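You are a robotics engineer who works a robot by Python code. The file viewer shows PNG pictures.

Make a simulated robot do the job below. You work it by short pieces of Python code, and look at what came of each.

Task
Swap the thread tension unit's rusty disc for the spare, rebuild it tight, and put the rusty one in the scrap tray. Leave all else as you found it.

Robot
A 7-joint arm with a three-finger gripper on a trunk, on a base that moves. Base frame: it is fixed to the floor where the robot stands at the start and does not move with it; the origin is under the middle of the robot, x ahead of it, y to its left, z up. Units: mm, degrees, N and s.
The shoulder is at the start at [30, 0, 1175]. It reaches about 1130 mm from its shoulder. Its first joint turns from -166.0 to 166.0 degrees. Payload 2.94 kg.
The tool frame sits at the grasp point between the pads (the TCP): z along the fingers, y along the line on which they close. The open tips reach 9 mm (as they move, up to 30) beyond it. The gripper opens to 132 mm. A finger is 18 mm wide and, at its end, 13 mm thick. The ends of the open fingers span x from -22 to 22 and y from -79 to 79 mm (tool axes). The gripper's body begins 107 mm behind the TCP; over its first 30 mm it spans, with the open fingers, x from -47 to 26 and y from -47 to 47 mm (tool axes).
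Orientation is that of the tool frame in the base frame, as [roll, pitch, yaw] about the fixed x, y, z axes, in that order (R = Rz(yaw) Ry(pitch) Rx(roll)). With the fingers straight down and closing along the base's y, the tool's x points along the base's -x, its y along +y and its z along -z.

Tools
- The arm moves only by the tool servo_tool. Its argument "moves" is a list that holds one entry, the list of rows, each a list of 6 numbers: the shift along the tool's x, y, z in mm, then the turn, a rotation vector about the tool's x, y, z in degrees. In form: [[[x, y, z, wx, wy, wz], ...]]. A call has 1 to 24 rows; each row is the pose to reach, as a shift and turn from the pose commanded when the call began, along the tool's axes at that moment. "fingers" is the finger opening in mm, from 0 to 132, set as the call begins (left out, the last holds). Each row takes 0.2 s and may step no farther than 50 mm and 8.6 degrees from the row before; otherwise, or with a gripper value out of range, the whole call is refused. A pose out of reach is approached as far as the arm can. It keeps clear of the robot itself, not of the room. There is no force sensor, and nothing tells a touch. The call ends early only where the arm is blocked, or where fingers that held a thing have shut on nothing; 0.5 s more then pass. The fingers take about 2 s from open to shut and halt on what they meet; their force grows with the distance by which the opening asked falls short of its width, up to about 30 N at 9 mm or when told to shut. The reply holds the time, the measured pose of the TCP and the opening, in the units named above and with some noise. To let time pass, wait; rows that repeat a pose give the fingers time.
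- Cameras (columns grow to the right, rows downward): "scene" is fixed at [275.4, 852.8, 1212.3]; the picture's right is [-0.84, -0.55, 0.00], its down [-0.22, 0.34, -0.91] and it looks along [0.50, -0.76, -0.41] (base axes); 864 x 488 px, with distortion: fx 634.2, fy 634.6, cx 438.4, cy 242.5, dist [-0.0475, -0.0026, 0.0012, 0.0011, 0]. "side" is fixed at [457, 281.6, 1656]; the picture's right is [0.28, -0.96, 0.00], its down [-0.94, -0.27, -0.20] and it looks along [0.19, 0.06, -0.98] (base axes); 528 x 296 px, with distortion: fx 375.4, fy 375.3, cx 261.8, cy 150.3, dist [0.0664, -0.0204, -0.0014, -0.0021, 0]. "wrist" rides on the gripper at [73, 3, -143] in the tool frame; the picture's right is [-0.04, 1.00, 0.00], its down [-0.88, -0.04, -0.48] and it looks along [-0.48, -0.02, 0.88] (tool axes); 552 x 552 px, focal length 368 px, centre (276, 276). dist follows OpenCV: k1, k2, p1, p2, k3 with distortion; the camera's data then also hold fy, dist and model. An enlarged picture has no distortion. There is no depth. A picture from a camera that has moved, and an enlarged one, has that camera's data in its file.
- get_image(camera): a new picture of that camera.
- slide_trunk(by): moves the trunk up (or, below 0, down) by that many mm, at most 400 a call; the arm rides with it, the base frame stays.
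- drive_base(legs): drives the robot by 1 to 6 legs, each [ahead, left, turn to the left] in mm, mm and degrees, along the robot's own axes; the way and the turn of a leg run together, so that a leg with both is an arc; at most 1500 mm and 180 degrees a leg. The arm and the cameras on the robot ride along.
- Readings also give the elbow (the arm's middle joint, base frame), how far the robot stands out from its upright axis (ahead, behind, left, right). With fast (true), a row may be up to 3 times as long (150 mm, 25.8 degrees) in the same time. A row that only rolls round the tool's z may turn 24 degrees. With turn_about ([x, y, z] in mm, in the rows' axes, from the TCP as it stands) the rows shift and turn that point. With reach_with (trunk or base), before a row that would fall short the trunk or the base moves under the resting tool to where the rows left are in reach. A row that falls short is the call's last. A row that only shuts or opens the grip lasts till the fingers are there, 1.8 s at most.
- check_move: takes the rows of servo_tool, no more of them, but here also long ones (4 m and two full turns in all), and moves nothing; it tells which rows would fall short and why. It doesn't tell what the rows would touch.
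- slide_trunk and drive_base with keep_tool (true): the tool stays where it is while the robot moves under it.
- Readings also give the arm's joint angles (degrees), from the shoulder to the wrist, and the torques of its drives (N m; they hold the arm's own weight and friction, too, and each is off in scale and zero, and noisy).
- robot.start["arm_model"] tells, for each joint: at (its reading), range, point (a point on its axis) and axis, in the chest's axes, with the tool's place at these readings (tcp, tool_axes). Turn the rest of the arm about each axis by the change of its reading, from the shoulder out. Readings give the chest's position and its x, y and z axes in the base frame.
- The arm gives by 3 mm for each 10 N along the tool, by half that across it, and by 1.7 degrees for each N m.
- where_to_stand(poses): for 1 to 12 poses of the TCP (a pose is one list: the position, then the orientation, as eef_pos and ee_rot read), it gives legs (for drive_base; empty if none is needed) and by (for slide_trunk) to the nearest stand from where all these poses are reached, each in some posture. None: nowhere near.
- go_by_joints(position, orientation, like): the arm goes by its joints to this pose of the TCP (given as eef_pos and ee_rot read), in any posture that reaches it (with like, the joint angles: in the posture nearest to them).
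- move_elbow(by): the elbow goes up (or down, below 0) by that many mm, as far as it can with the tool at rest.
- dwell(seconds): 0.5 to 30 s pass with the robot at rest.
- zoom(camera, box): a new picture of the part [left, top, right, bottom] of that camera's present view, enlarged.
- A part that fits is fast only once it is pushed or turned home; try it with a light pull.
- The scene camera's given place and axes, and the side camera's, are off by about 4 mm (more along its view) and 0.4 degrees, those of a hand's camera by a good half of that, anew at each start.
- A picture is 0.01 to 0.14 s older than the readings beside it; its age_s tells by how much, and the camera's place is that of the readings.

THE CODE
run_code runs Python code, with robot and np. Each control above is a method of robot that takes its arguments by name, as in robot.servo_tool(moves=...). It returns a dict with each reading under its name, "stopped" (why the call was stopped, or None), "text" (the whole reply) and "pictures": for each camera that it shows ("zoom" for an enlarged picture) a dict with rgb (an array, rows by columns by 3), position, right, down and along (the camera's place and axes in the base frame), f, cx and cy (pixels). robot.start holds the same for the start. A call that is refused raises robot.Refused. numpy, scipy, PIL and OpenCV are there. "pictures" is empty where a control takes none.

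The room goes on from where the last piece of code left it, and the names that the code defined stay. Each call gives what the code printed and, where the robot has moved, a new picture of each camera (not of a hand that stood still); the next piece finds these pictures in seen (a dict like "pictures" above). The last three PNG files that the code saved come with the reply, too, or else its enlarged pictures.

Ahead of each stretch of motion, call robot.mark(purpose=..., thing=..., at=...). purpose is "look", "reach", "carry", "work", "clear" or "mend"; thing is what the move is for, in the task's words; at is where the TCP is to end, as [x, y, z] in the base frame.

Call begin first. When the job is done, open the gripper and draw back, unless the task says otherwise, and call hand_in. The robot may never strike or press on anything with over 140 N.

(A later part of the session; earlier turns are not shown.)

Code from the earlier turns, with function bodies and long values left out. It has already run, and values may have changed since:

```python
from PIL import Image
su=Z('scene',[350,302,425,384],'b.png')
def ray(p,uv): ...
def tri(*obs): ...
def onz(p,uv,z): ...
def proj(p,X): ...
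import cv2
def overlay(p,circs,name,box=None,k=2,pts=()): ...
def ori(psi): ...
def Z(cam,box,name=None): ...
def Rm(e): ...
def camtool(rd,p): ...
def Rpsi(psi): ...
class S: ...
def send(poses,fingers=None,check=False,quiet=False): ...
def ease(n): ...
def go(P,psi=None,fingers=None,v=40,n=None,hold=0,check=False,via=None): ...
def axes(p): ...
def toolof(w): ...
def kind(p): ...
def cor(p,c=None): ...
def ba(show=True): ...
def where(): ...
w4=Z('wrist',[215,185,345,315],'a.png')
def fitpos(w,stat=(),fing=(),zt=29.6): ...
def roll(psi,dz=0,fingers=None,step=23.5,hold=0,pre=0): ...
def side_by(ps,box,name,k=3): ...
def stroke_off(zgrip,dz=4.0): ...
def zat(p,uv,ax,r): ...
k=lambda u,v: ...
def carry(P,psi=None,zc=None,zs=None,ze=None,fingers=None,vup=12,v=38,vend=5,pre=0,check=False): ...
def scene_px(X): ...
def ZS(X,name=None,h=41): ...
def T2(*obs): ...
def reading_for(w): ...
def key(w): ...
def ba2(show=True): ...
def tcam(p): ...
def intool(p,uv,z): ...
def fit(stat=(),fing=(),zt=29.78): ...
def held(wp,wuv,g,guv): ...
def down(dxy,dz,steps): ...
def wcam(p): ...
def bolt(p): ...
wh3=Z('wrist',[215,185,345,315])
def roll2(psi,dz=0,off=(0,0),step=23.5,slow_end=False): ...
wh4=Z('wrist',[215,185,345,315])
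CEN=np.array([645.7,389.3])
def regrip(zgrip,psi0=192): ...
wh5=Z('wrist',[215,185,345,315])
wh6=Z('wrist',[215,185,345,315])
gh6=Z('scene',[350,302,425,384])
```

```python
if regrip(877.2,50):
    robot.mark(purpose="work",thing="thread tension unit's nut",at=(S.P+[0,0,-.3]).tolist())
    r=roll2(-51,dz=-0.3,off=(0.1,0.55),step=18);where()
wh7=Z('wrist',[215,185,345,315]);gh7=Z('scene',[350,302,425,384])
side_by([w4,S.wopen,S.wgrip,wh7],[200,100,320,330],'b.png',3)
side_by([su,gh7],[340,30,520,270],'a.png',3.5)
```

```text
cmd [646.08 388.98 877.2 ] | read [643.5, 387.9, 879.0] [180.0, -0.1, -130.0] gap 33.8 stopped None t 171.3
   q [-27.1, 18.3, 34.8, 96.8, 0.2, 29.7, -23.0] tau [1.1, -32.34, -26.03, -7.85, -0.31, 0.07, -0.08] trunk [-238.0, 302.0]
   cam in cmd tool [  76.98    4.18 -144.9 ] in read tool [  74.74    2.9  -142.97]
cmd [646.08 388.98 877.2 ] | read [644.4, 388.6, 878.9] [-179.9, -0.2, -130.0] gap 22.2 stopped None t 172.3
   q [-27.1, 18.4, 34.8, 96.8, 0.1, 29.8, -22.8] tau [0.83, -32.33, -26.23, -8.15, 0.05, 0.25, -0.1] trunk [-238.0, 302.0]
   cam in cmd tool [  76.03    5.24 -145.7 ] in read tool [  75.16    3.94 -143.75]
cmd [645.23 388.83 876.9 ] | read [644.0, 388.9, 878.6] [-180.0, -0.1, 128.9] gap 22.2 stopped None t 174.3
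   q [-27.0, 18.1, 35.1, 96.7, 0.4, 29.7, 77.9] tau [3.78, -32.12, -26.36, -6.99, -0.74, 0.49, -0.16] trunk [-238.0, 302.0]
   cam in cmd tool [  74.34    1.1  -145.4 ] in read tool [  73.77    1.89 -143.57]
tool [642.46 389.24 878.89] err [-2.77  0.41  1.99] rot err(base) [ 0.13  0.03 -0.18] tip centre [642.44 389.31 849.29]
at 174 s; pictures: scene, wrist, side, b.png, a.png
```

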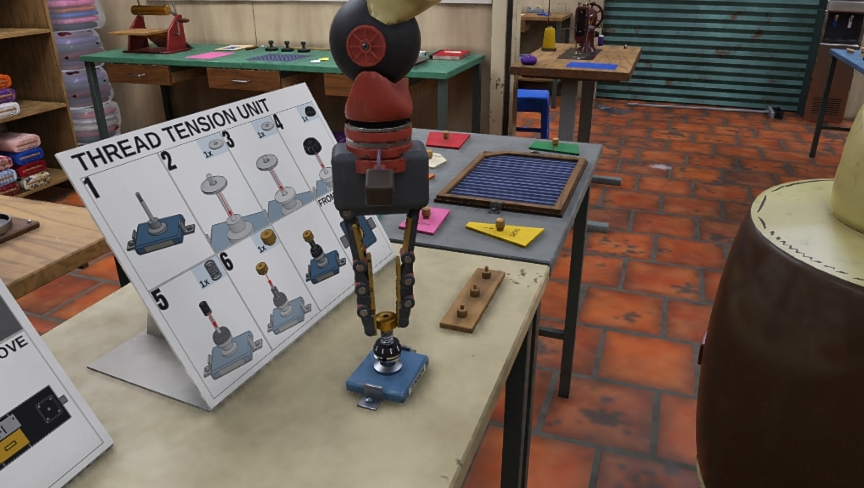

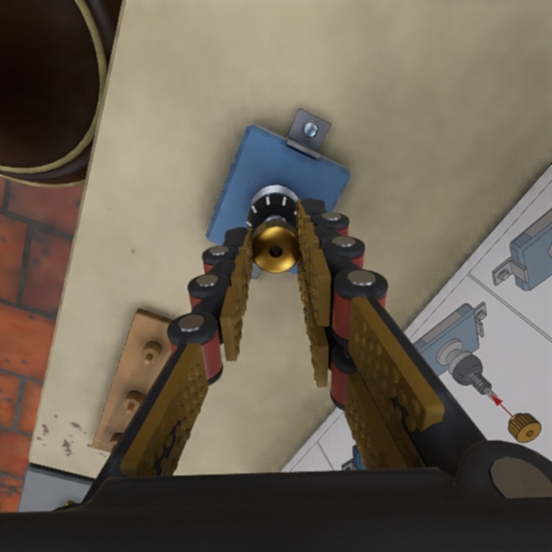

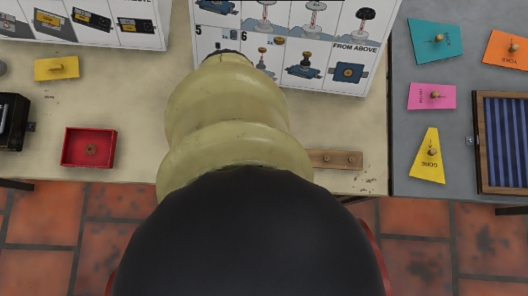

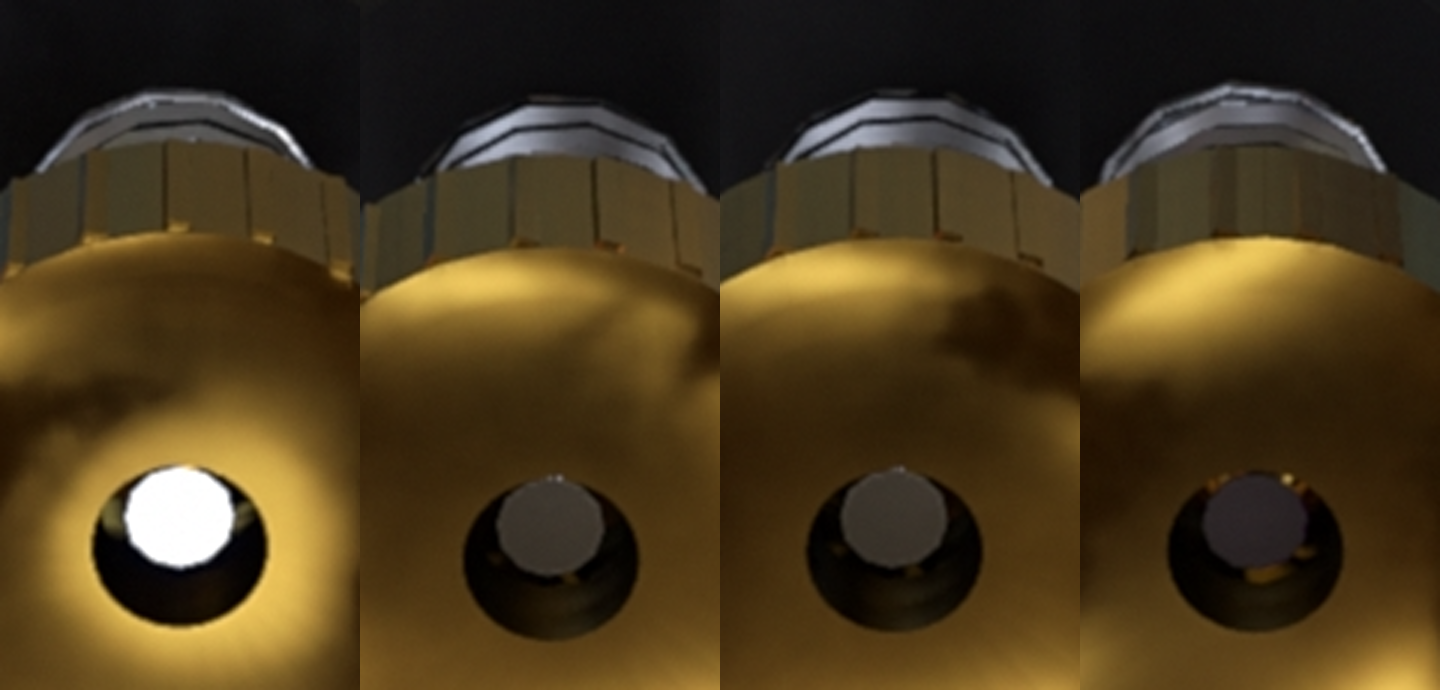

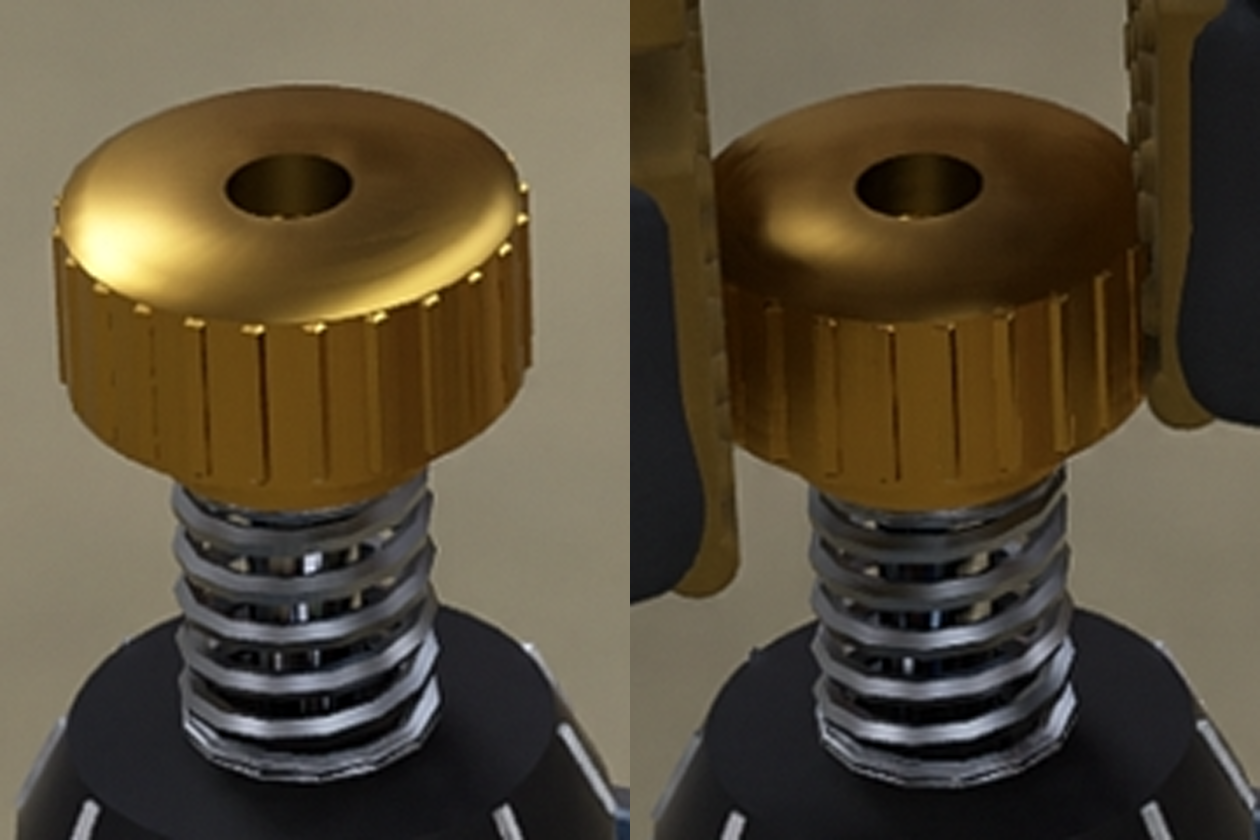

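```python
r=roll2(-73,dz=0,off=(0.1,0.55),step=8);where()
wh8=Z('wrist',[215,185,345,315]);gh8=Z('scene',[350,302,425,384])
side_by([wh7,wh8],[140,120,380,400],'b.png',2.5)
side_by([gh7,gh8],[340,30,520,270],'a.png',3.5)
```

```text
cmd [645.1 389.  876.9] | read [642.8, 389.9, 879.5] [179.9, -0.1, 107.2] gap 22.2 stopped None t 175.6
   q [-27.1, 18.0, 35.2, 96.8, 0.3, 29.6, 99.8] tau [4.23, -31.36, -26.53, -7.1, -0.52, 0.78, -0.11] trunk [-238.0, 302.0]
   cam in cmd tool [  72.57    0.02 -145.9 ] in read tool [  71.28    2.45 -143.17]
tool [642.67 388.47 879.41] err [-2.43 -0.53  2.51] rot err(base) [ 0.12 -0.04  0.18] tip centre [642.69 388.54 849.81]
at 176 s; pictures: scene, wrist, side, b.png, a.png
```

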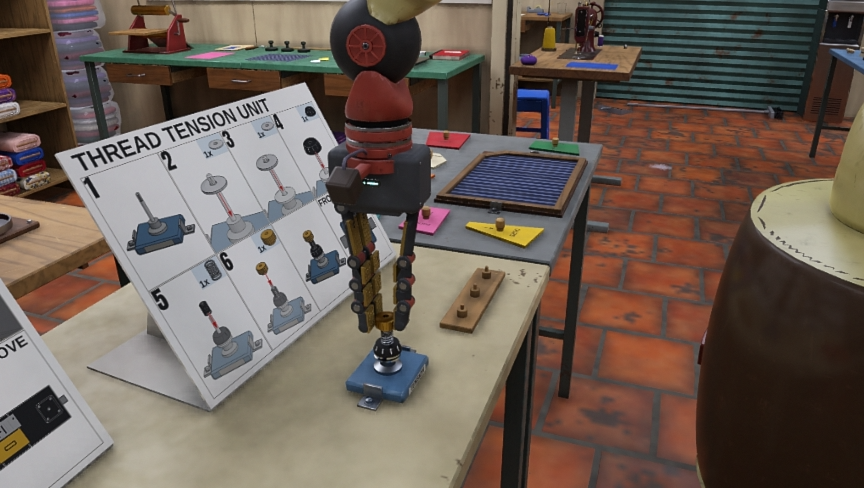

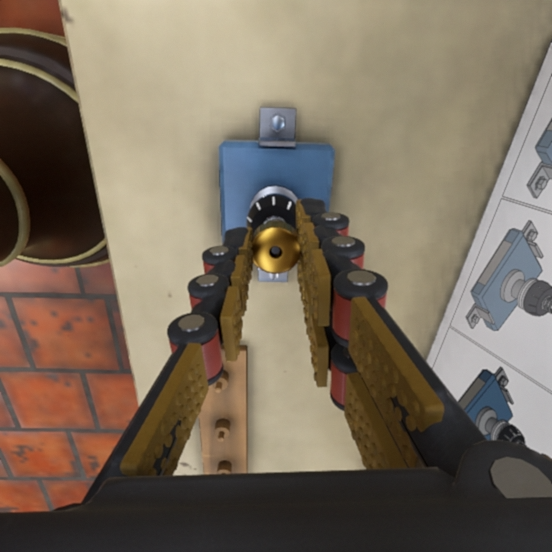

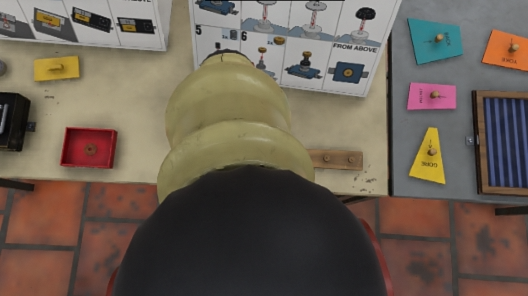

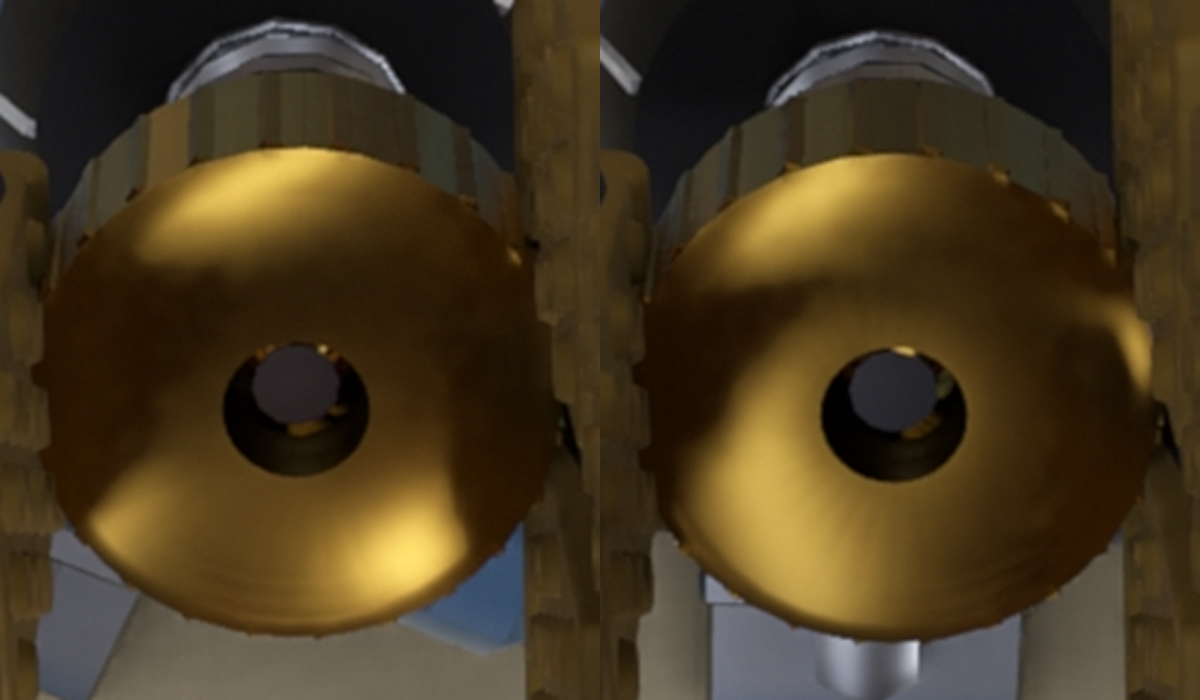

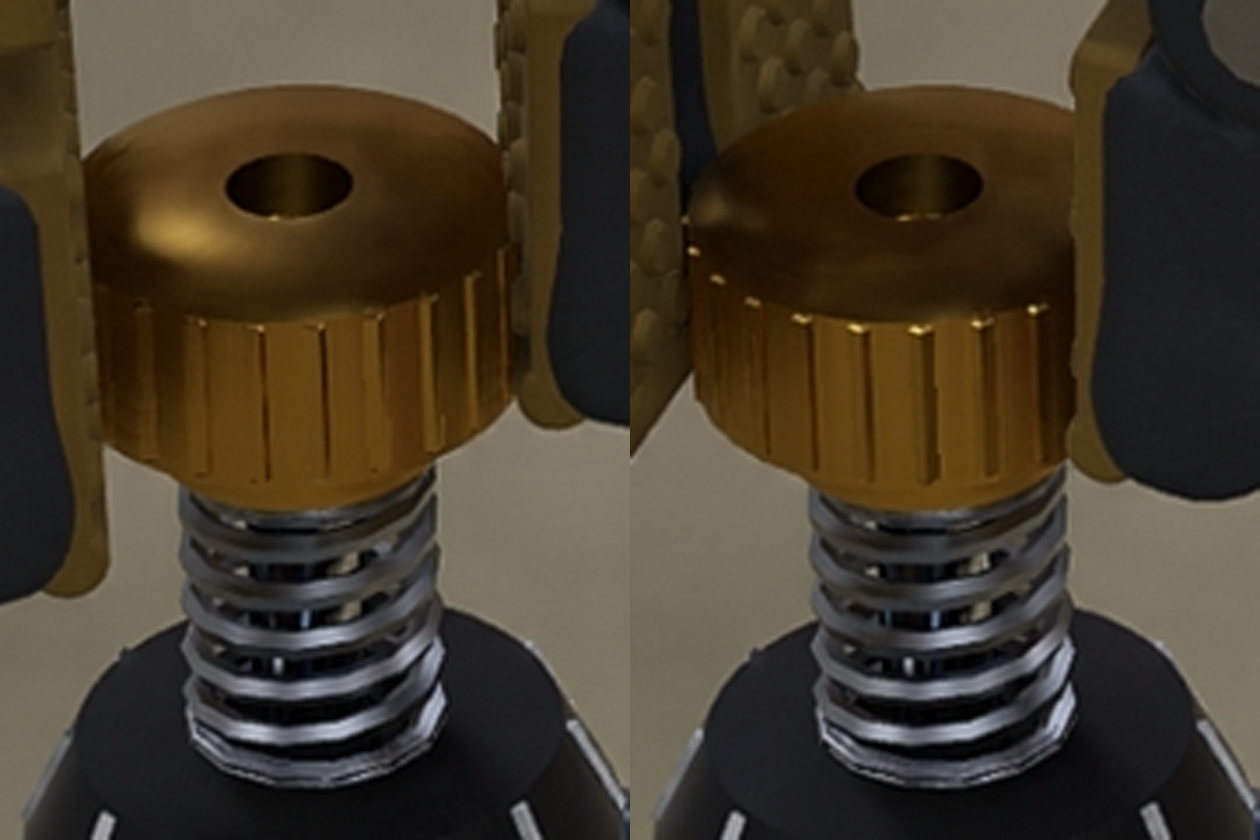

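```python
r=roll2(-110,dz=-.1,off=(0.1,0.55),step=10);where()
wh9=Z('wrist',[215,185,345,315]);gh9=Z('scene',[350,302,425,384])
side_by([wh8,wh9],[140,120,380,400],'b.png',2.5)
side_by([gh8,gh9],[340,30,520,270],'a.png',3.5)
```

```text
cmd [645.05 389.35 876.8 ] | read [641.6, 388.4, 879.0] [179.8, 0.1, 70.2] gap 22.2 stopped None t 177.0
   q [-27.2, 18.1, 35.2, 96.6, -0.1, 29.7, 137.1] tau [1.88, -29.97, -26.15, -7.89, 0.01, 0.1, 0.09] trunk [-238.0, 302.0]
   cam in cmd tool [  71.52   -1.29 -144.7 ] in read tool [  73.34    2.38 -142.62]
tool [641.05 389.51 878.31] err [-3.99  0.16  1.51] rot err(base) [-0.04  0.02  0.32] tip centre [641.04 389.48 848.71]
at 177 s; pictures: scene, wrist, side, b.png, a.png
```

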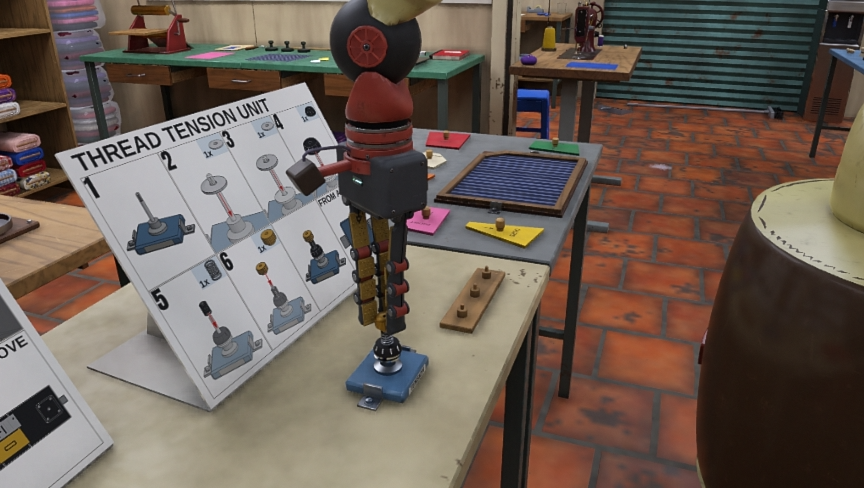

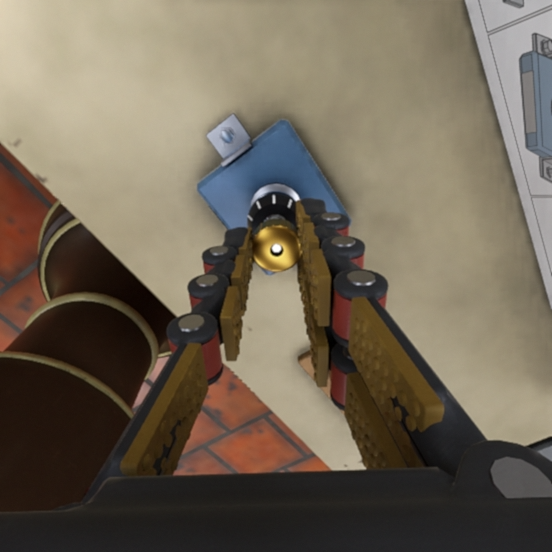

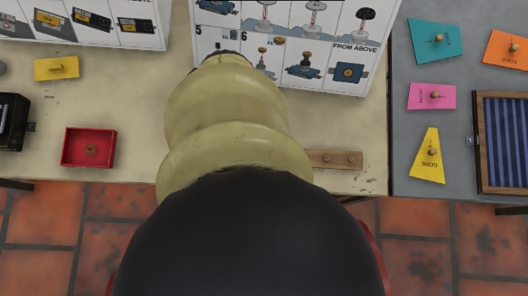

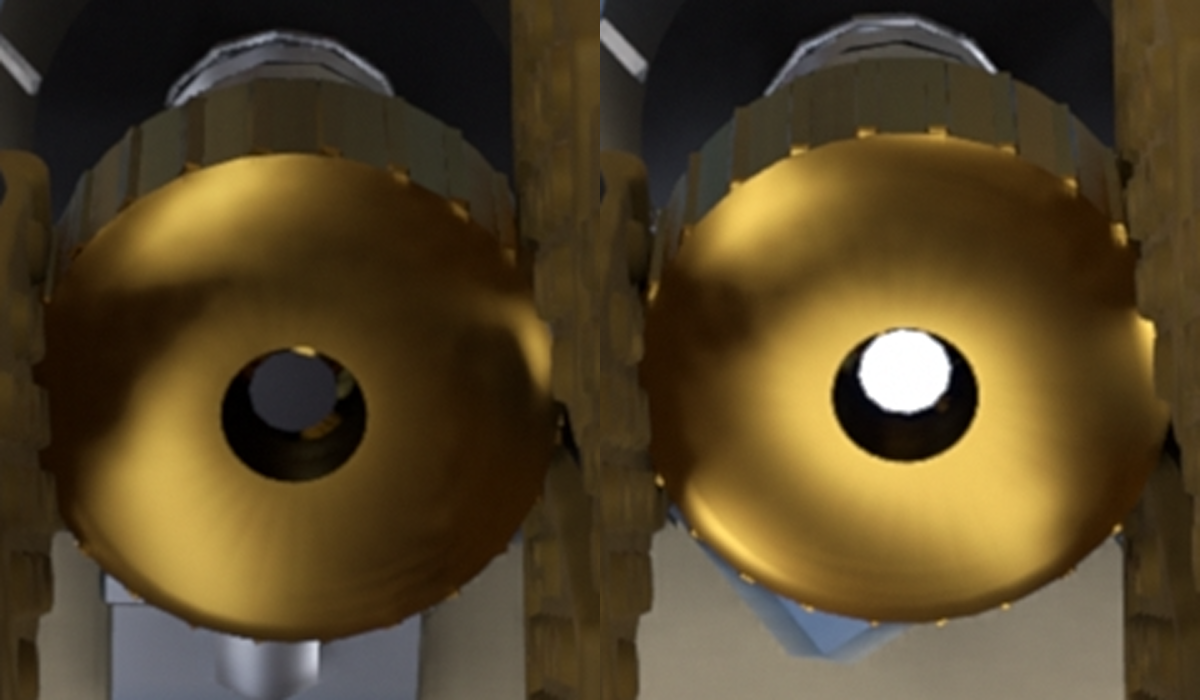

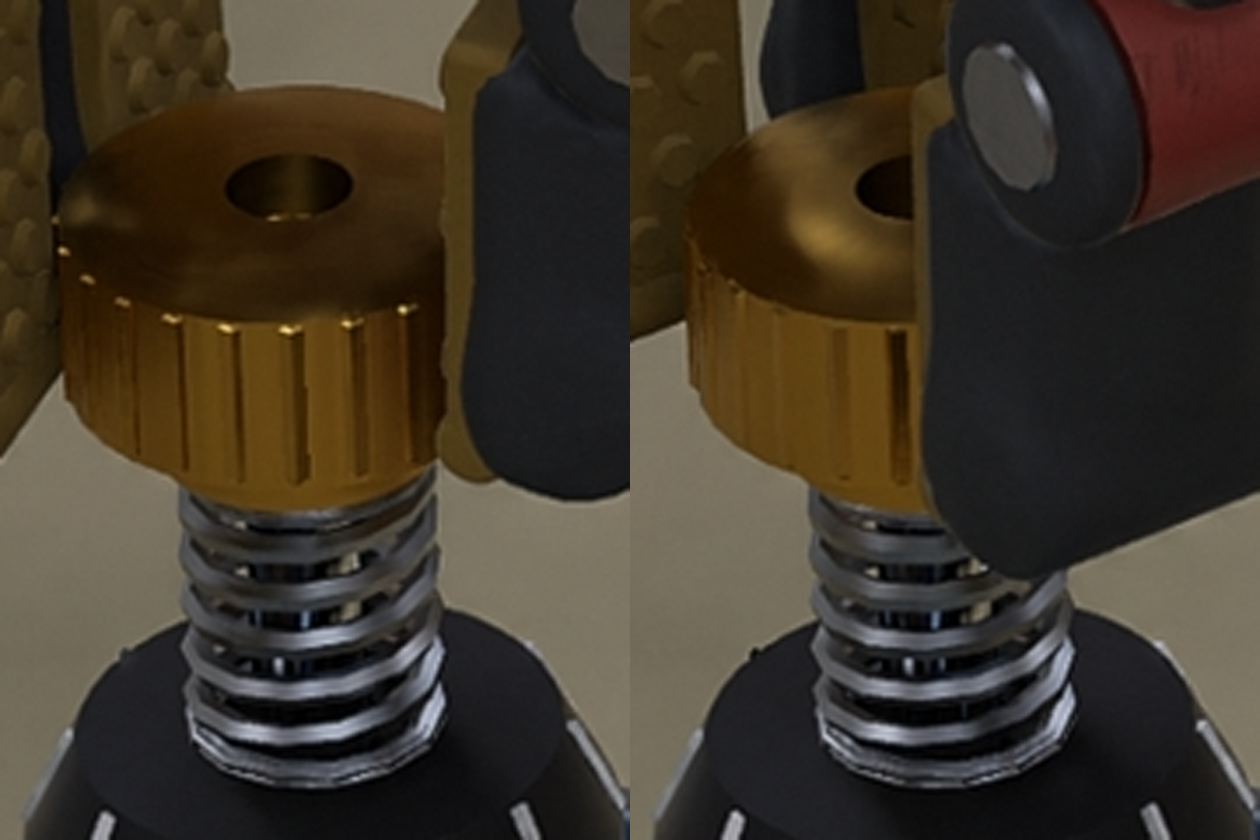

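```python
r=roll2(-119,dz=0,off=(0.1,0.55),step=4);where()
wh10=Z('wrist',[215,185,345,315]);gh10=Z('scene',[350,302,425,384])
side_by([wh9,wh10],[140,120,380,400],'b.png',2.5)
ims=[cv2.resize(np.ascontiguousarray(p['rgb'][105:180,350:440]),None,fx=6,fy=4,interpolation=cv2.INTER_CUBIC) for p in (su,gh8,gh9,gh10)]
Image.fromarray(np.vstack(ims)).save('a.png')
```

```text
cmd [645.07 389.43 876.8 ] | read [641.7, 388.8, 879.0] [-179.9, -0.2, 61.2] gap 22.2 stopped None t 177.9
   q [-27.1, 18.1, 35.3, 96.6, 0.5, 29.7, 145.4] tau [3.5, -31.84, -27.1, -8.82, -0.9, 0.05, -0.08] trunk [-238.0, 302.0]
   cam in cmd tool [  71.56    1.07 -145.2 ] in read tool [  74.23    3.72 -142.75]
tool [643.29 389.5  878.62] err [-1.78  0.06  1.82] rot err(base) [0.18 0.1  0.54] tip centre [643.24 389.59 849.02]
at 178 s; pictures: scene, wrist, side, b.png, a.png
```

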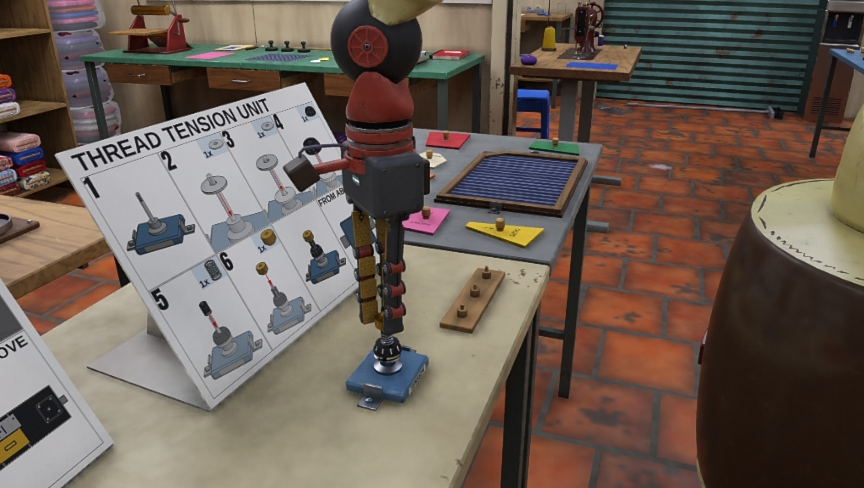

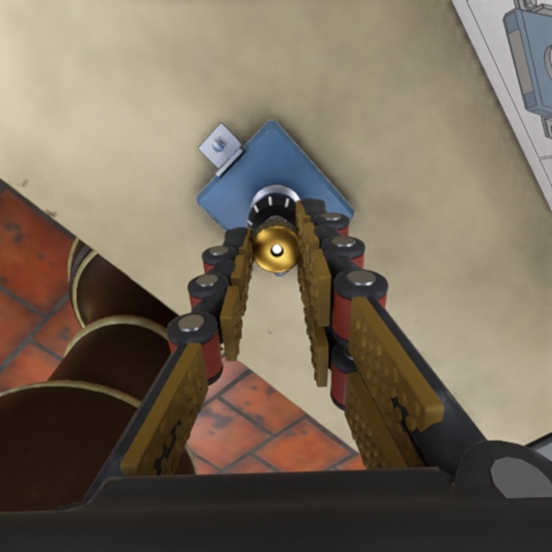

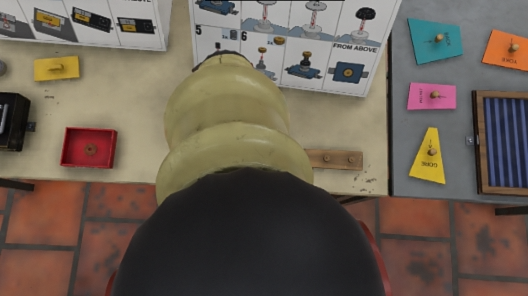

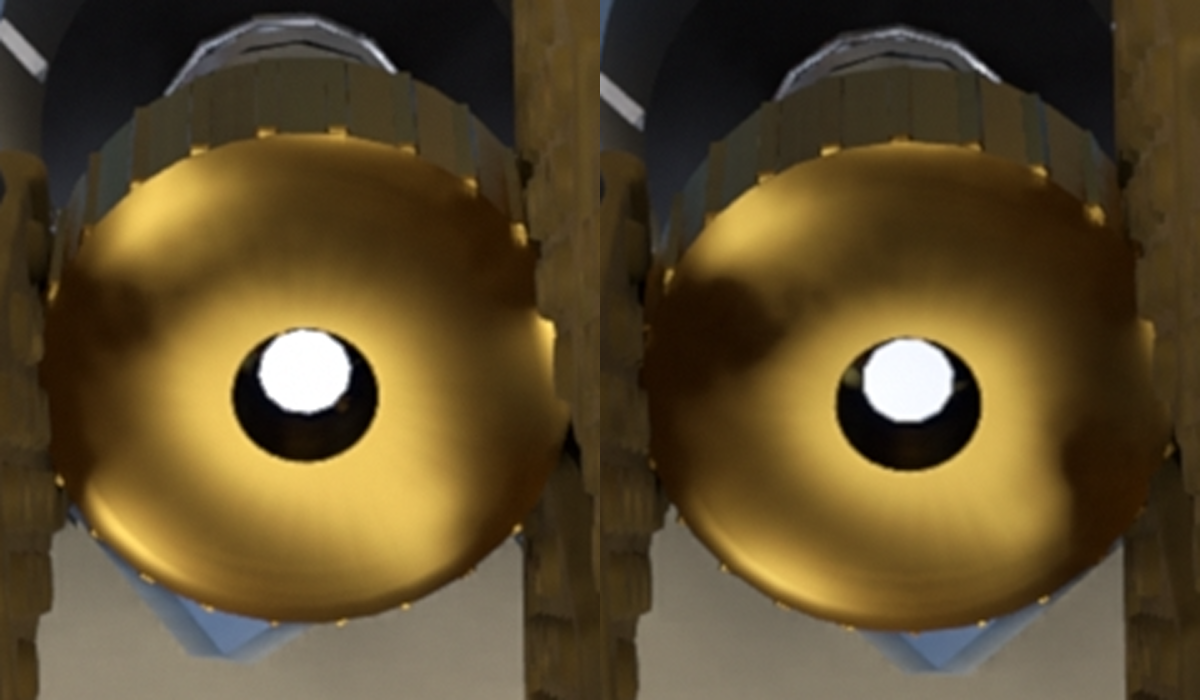

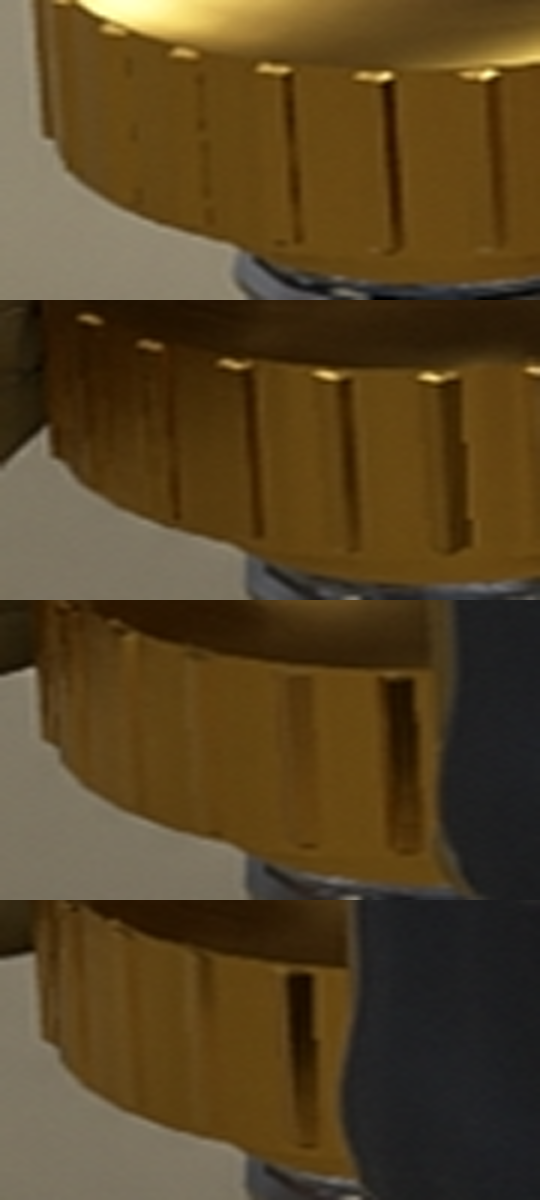

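```python
robot.mark(purpose="work",thing="thread tension unit's nut",at=(S.P+[0,0,2.5]).tolist())
r=go(S.P+[0,0,2.5],n=2)
gh11=Z('scene',[350,302,425,384])
a_,b_=[cv2.cvtColor(np.ascontiguousarray(p['rgb'][50:175,345:400]),cv2.COLOR_RGB2GRAY).astype(np.float32) for p in (gh10,gh11)]
sh=cv2.phaseCorrelate(a_,b_,cv2.createHanningWindow(a_.shape[::-1],cv2.CV_32F));print('nut shift px',sh)
if abs(sh[0][1])<2.5:
    T=np.array([600,350,1000.])
    robot.mark(purpose="clear",thing="thread tension unit's nut",at=T.tolist())
    r=send([(S.P,S.R)],fingers=45)
    r=go(T,fingers=132,via=[S.P+[0,0,60]],v=25)
fin=Z('scene',[350,302,425,384])
side_by([su,fin],[320,30,550,430],'a.png',2.5)
Z('side',[40,105,380,190],'b.png');Z('side',[50,115,130,180],'c.png');
```

```text
cmd [645.07 389.43 879.3 ] | read [641.7, 388.8, 879.0] [-179.8, -0.2, 61.1] gap 22.2 stopped None t 178.5
   q [-27.1, 18.1, 35.2, 96.6, 0.5, 29.8, 145.5] tau [3.96, -35.01, -29.26, -9.72, -0.84, 0.34, 0.09] trunk [-238.0, 302.0]
   cam in cmd tool [  70.68    0.31 -144.2 ] in read tool [  73.36    2.57 -144.25]
nut shift px ((-0.005913164201437837, 0.7001156746543487), 0.9440149963378907)
cmd [645.07 389.43 879.3 ] | read [643.4, 390.1, 882.2] [-179.8, -0.1, 61.1] gap 45.1 stopped None t 179.5
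   q [-27.2, 18.0, 35.0, 96.6, 0.4, 30.2, 145.7] tau [0.86, -32.17, -27.41, -8.3, -0.28, 0.08, -0.16] trunk [-238.0, 302.0]
   cam in cmd tool [  71.93    1.33 -145.8 ] in read tool [  72.4     2.74 -142.78]
cmd [ 600.  350. 1000.] | read [597.8, 349.8, 1001.9] [179.9, -0.1, 61.1] gap 132.1 stopped None t 181.6
   q [-25.3, 1.6, 31.1, 107.4, 0.1, 39.4, 144.2] tau [1.66, -24.46, -26.13, -10.46, -0.13, 0.07, -0.13] trunk [-238.0, 302.0]
   cam in cmd tool [  70.89    0.83 -145.9 ] in read tool [  72.38    3.04 -143.87]
at 182 s; pictures: scene, wrist, side, a.png, b.png, c.png
```

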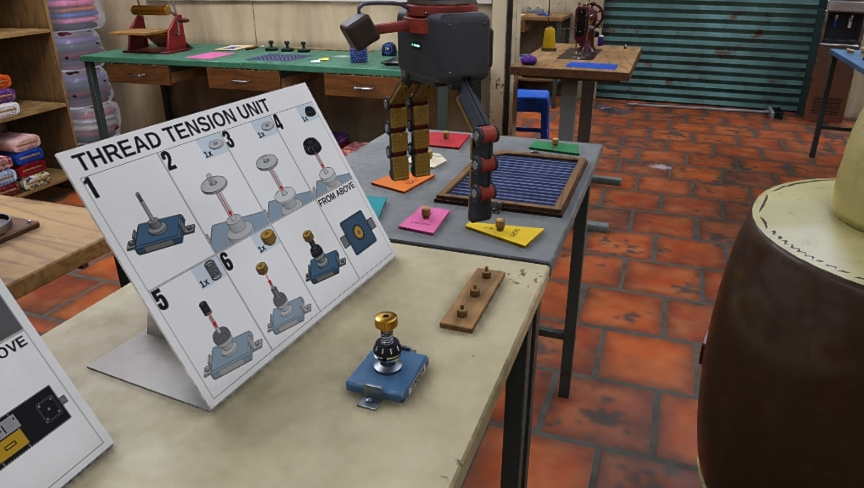

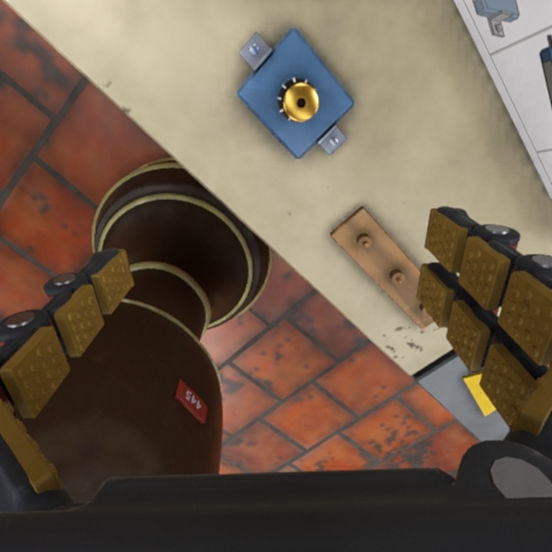

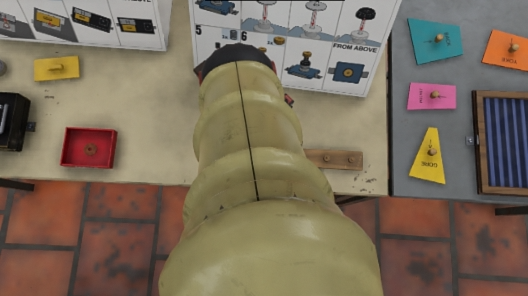

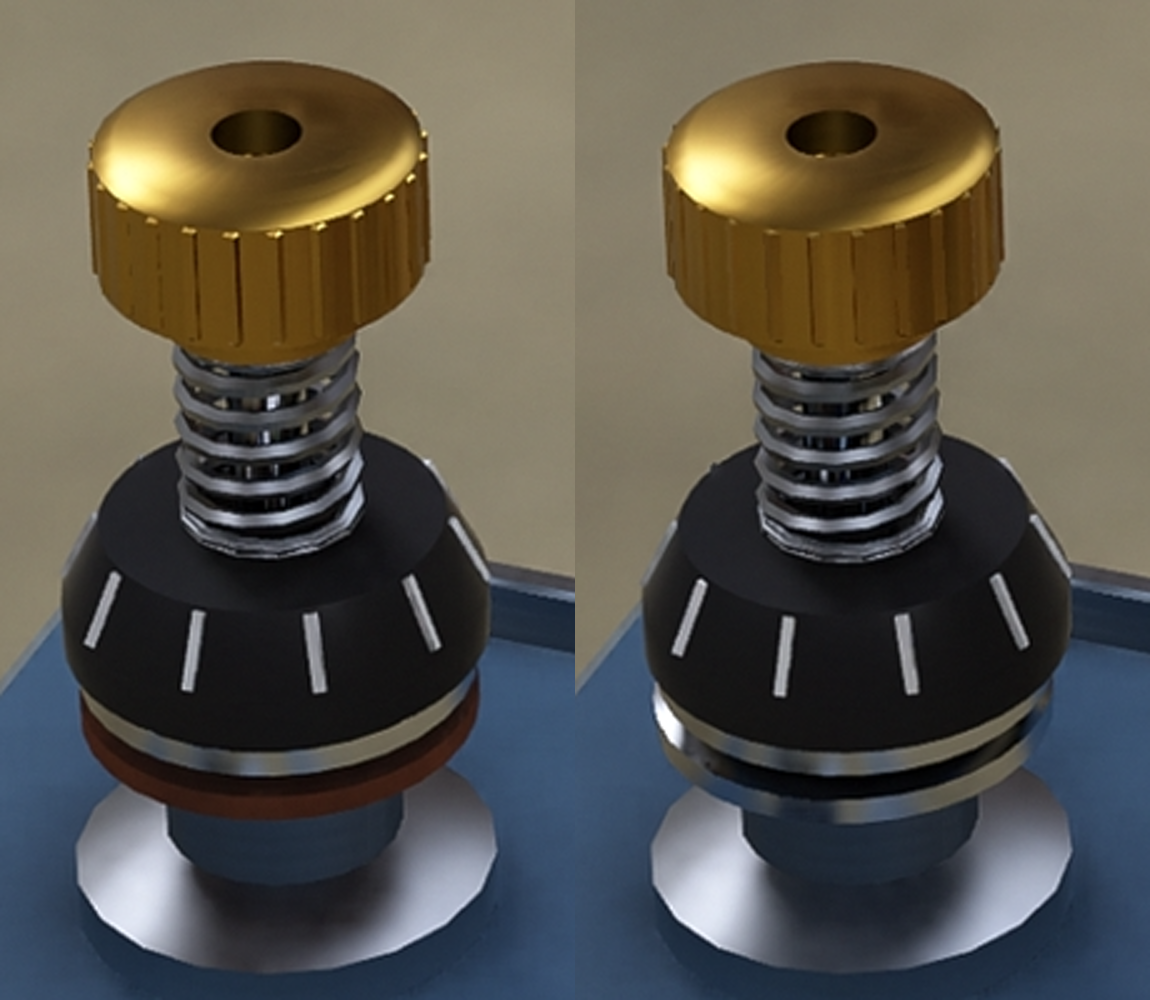

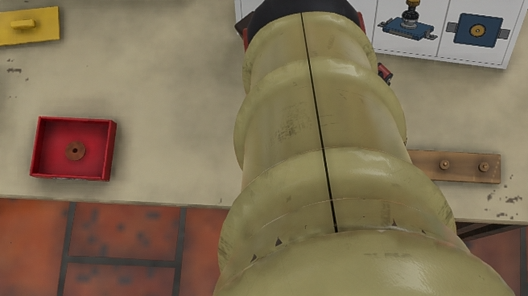

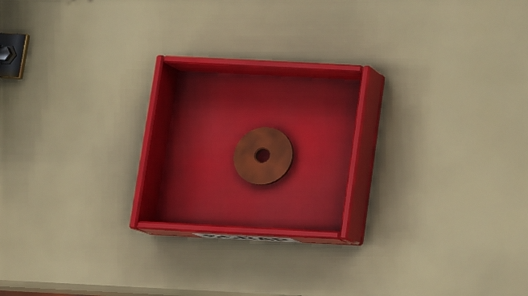

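Request:
hand_in()

```text
Handed in.
```

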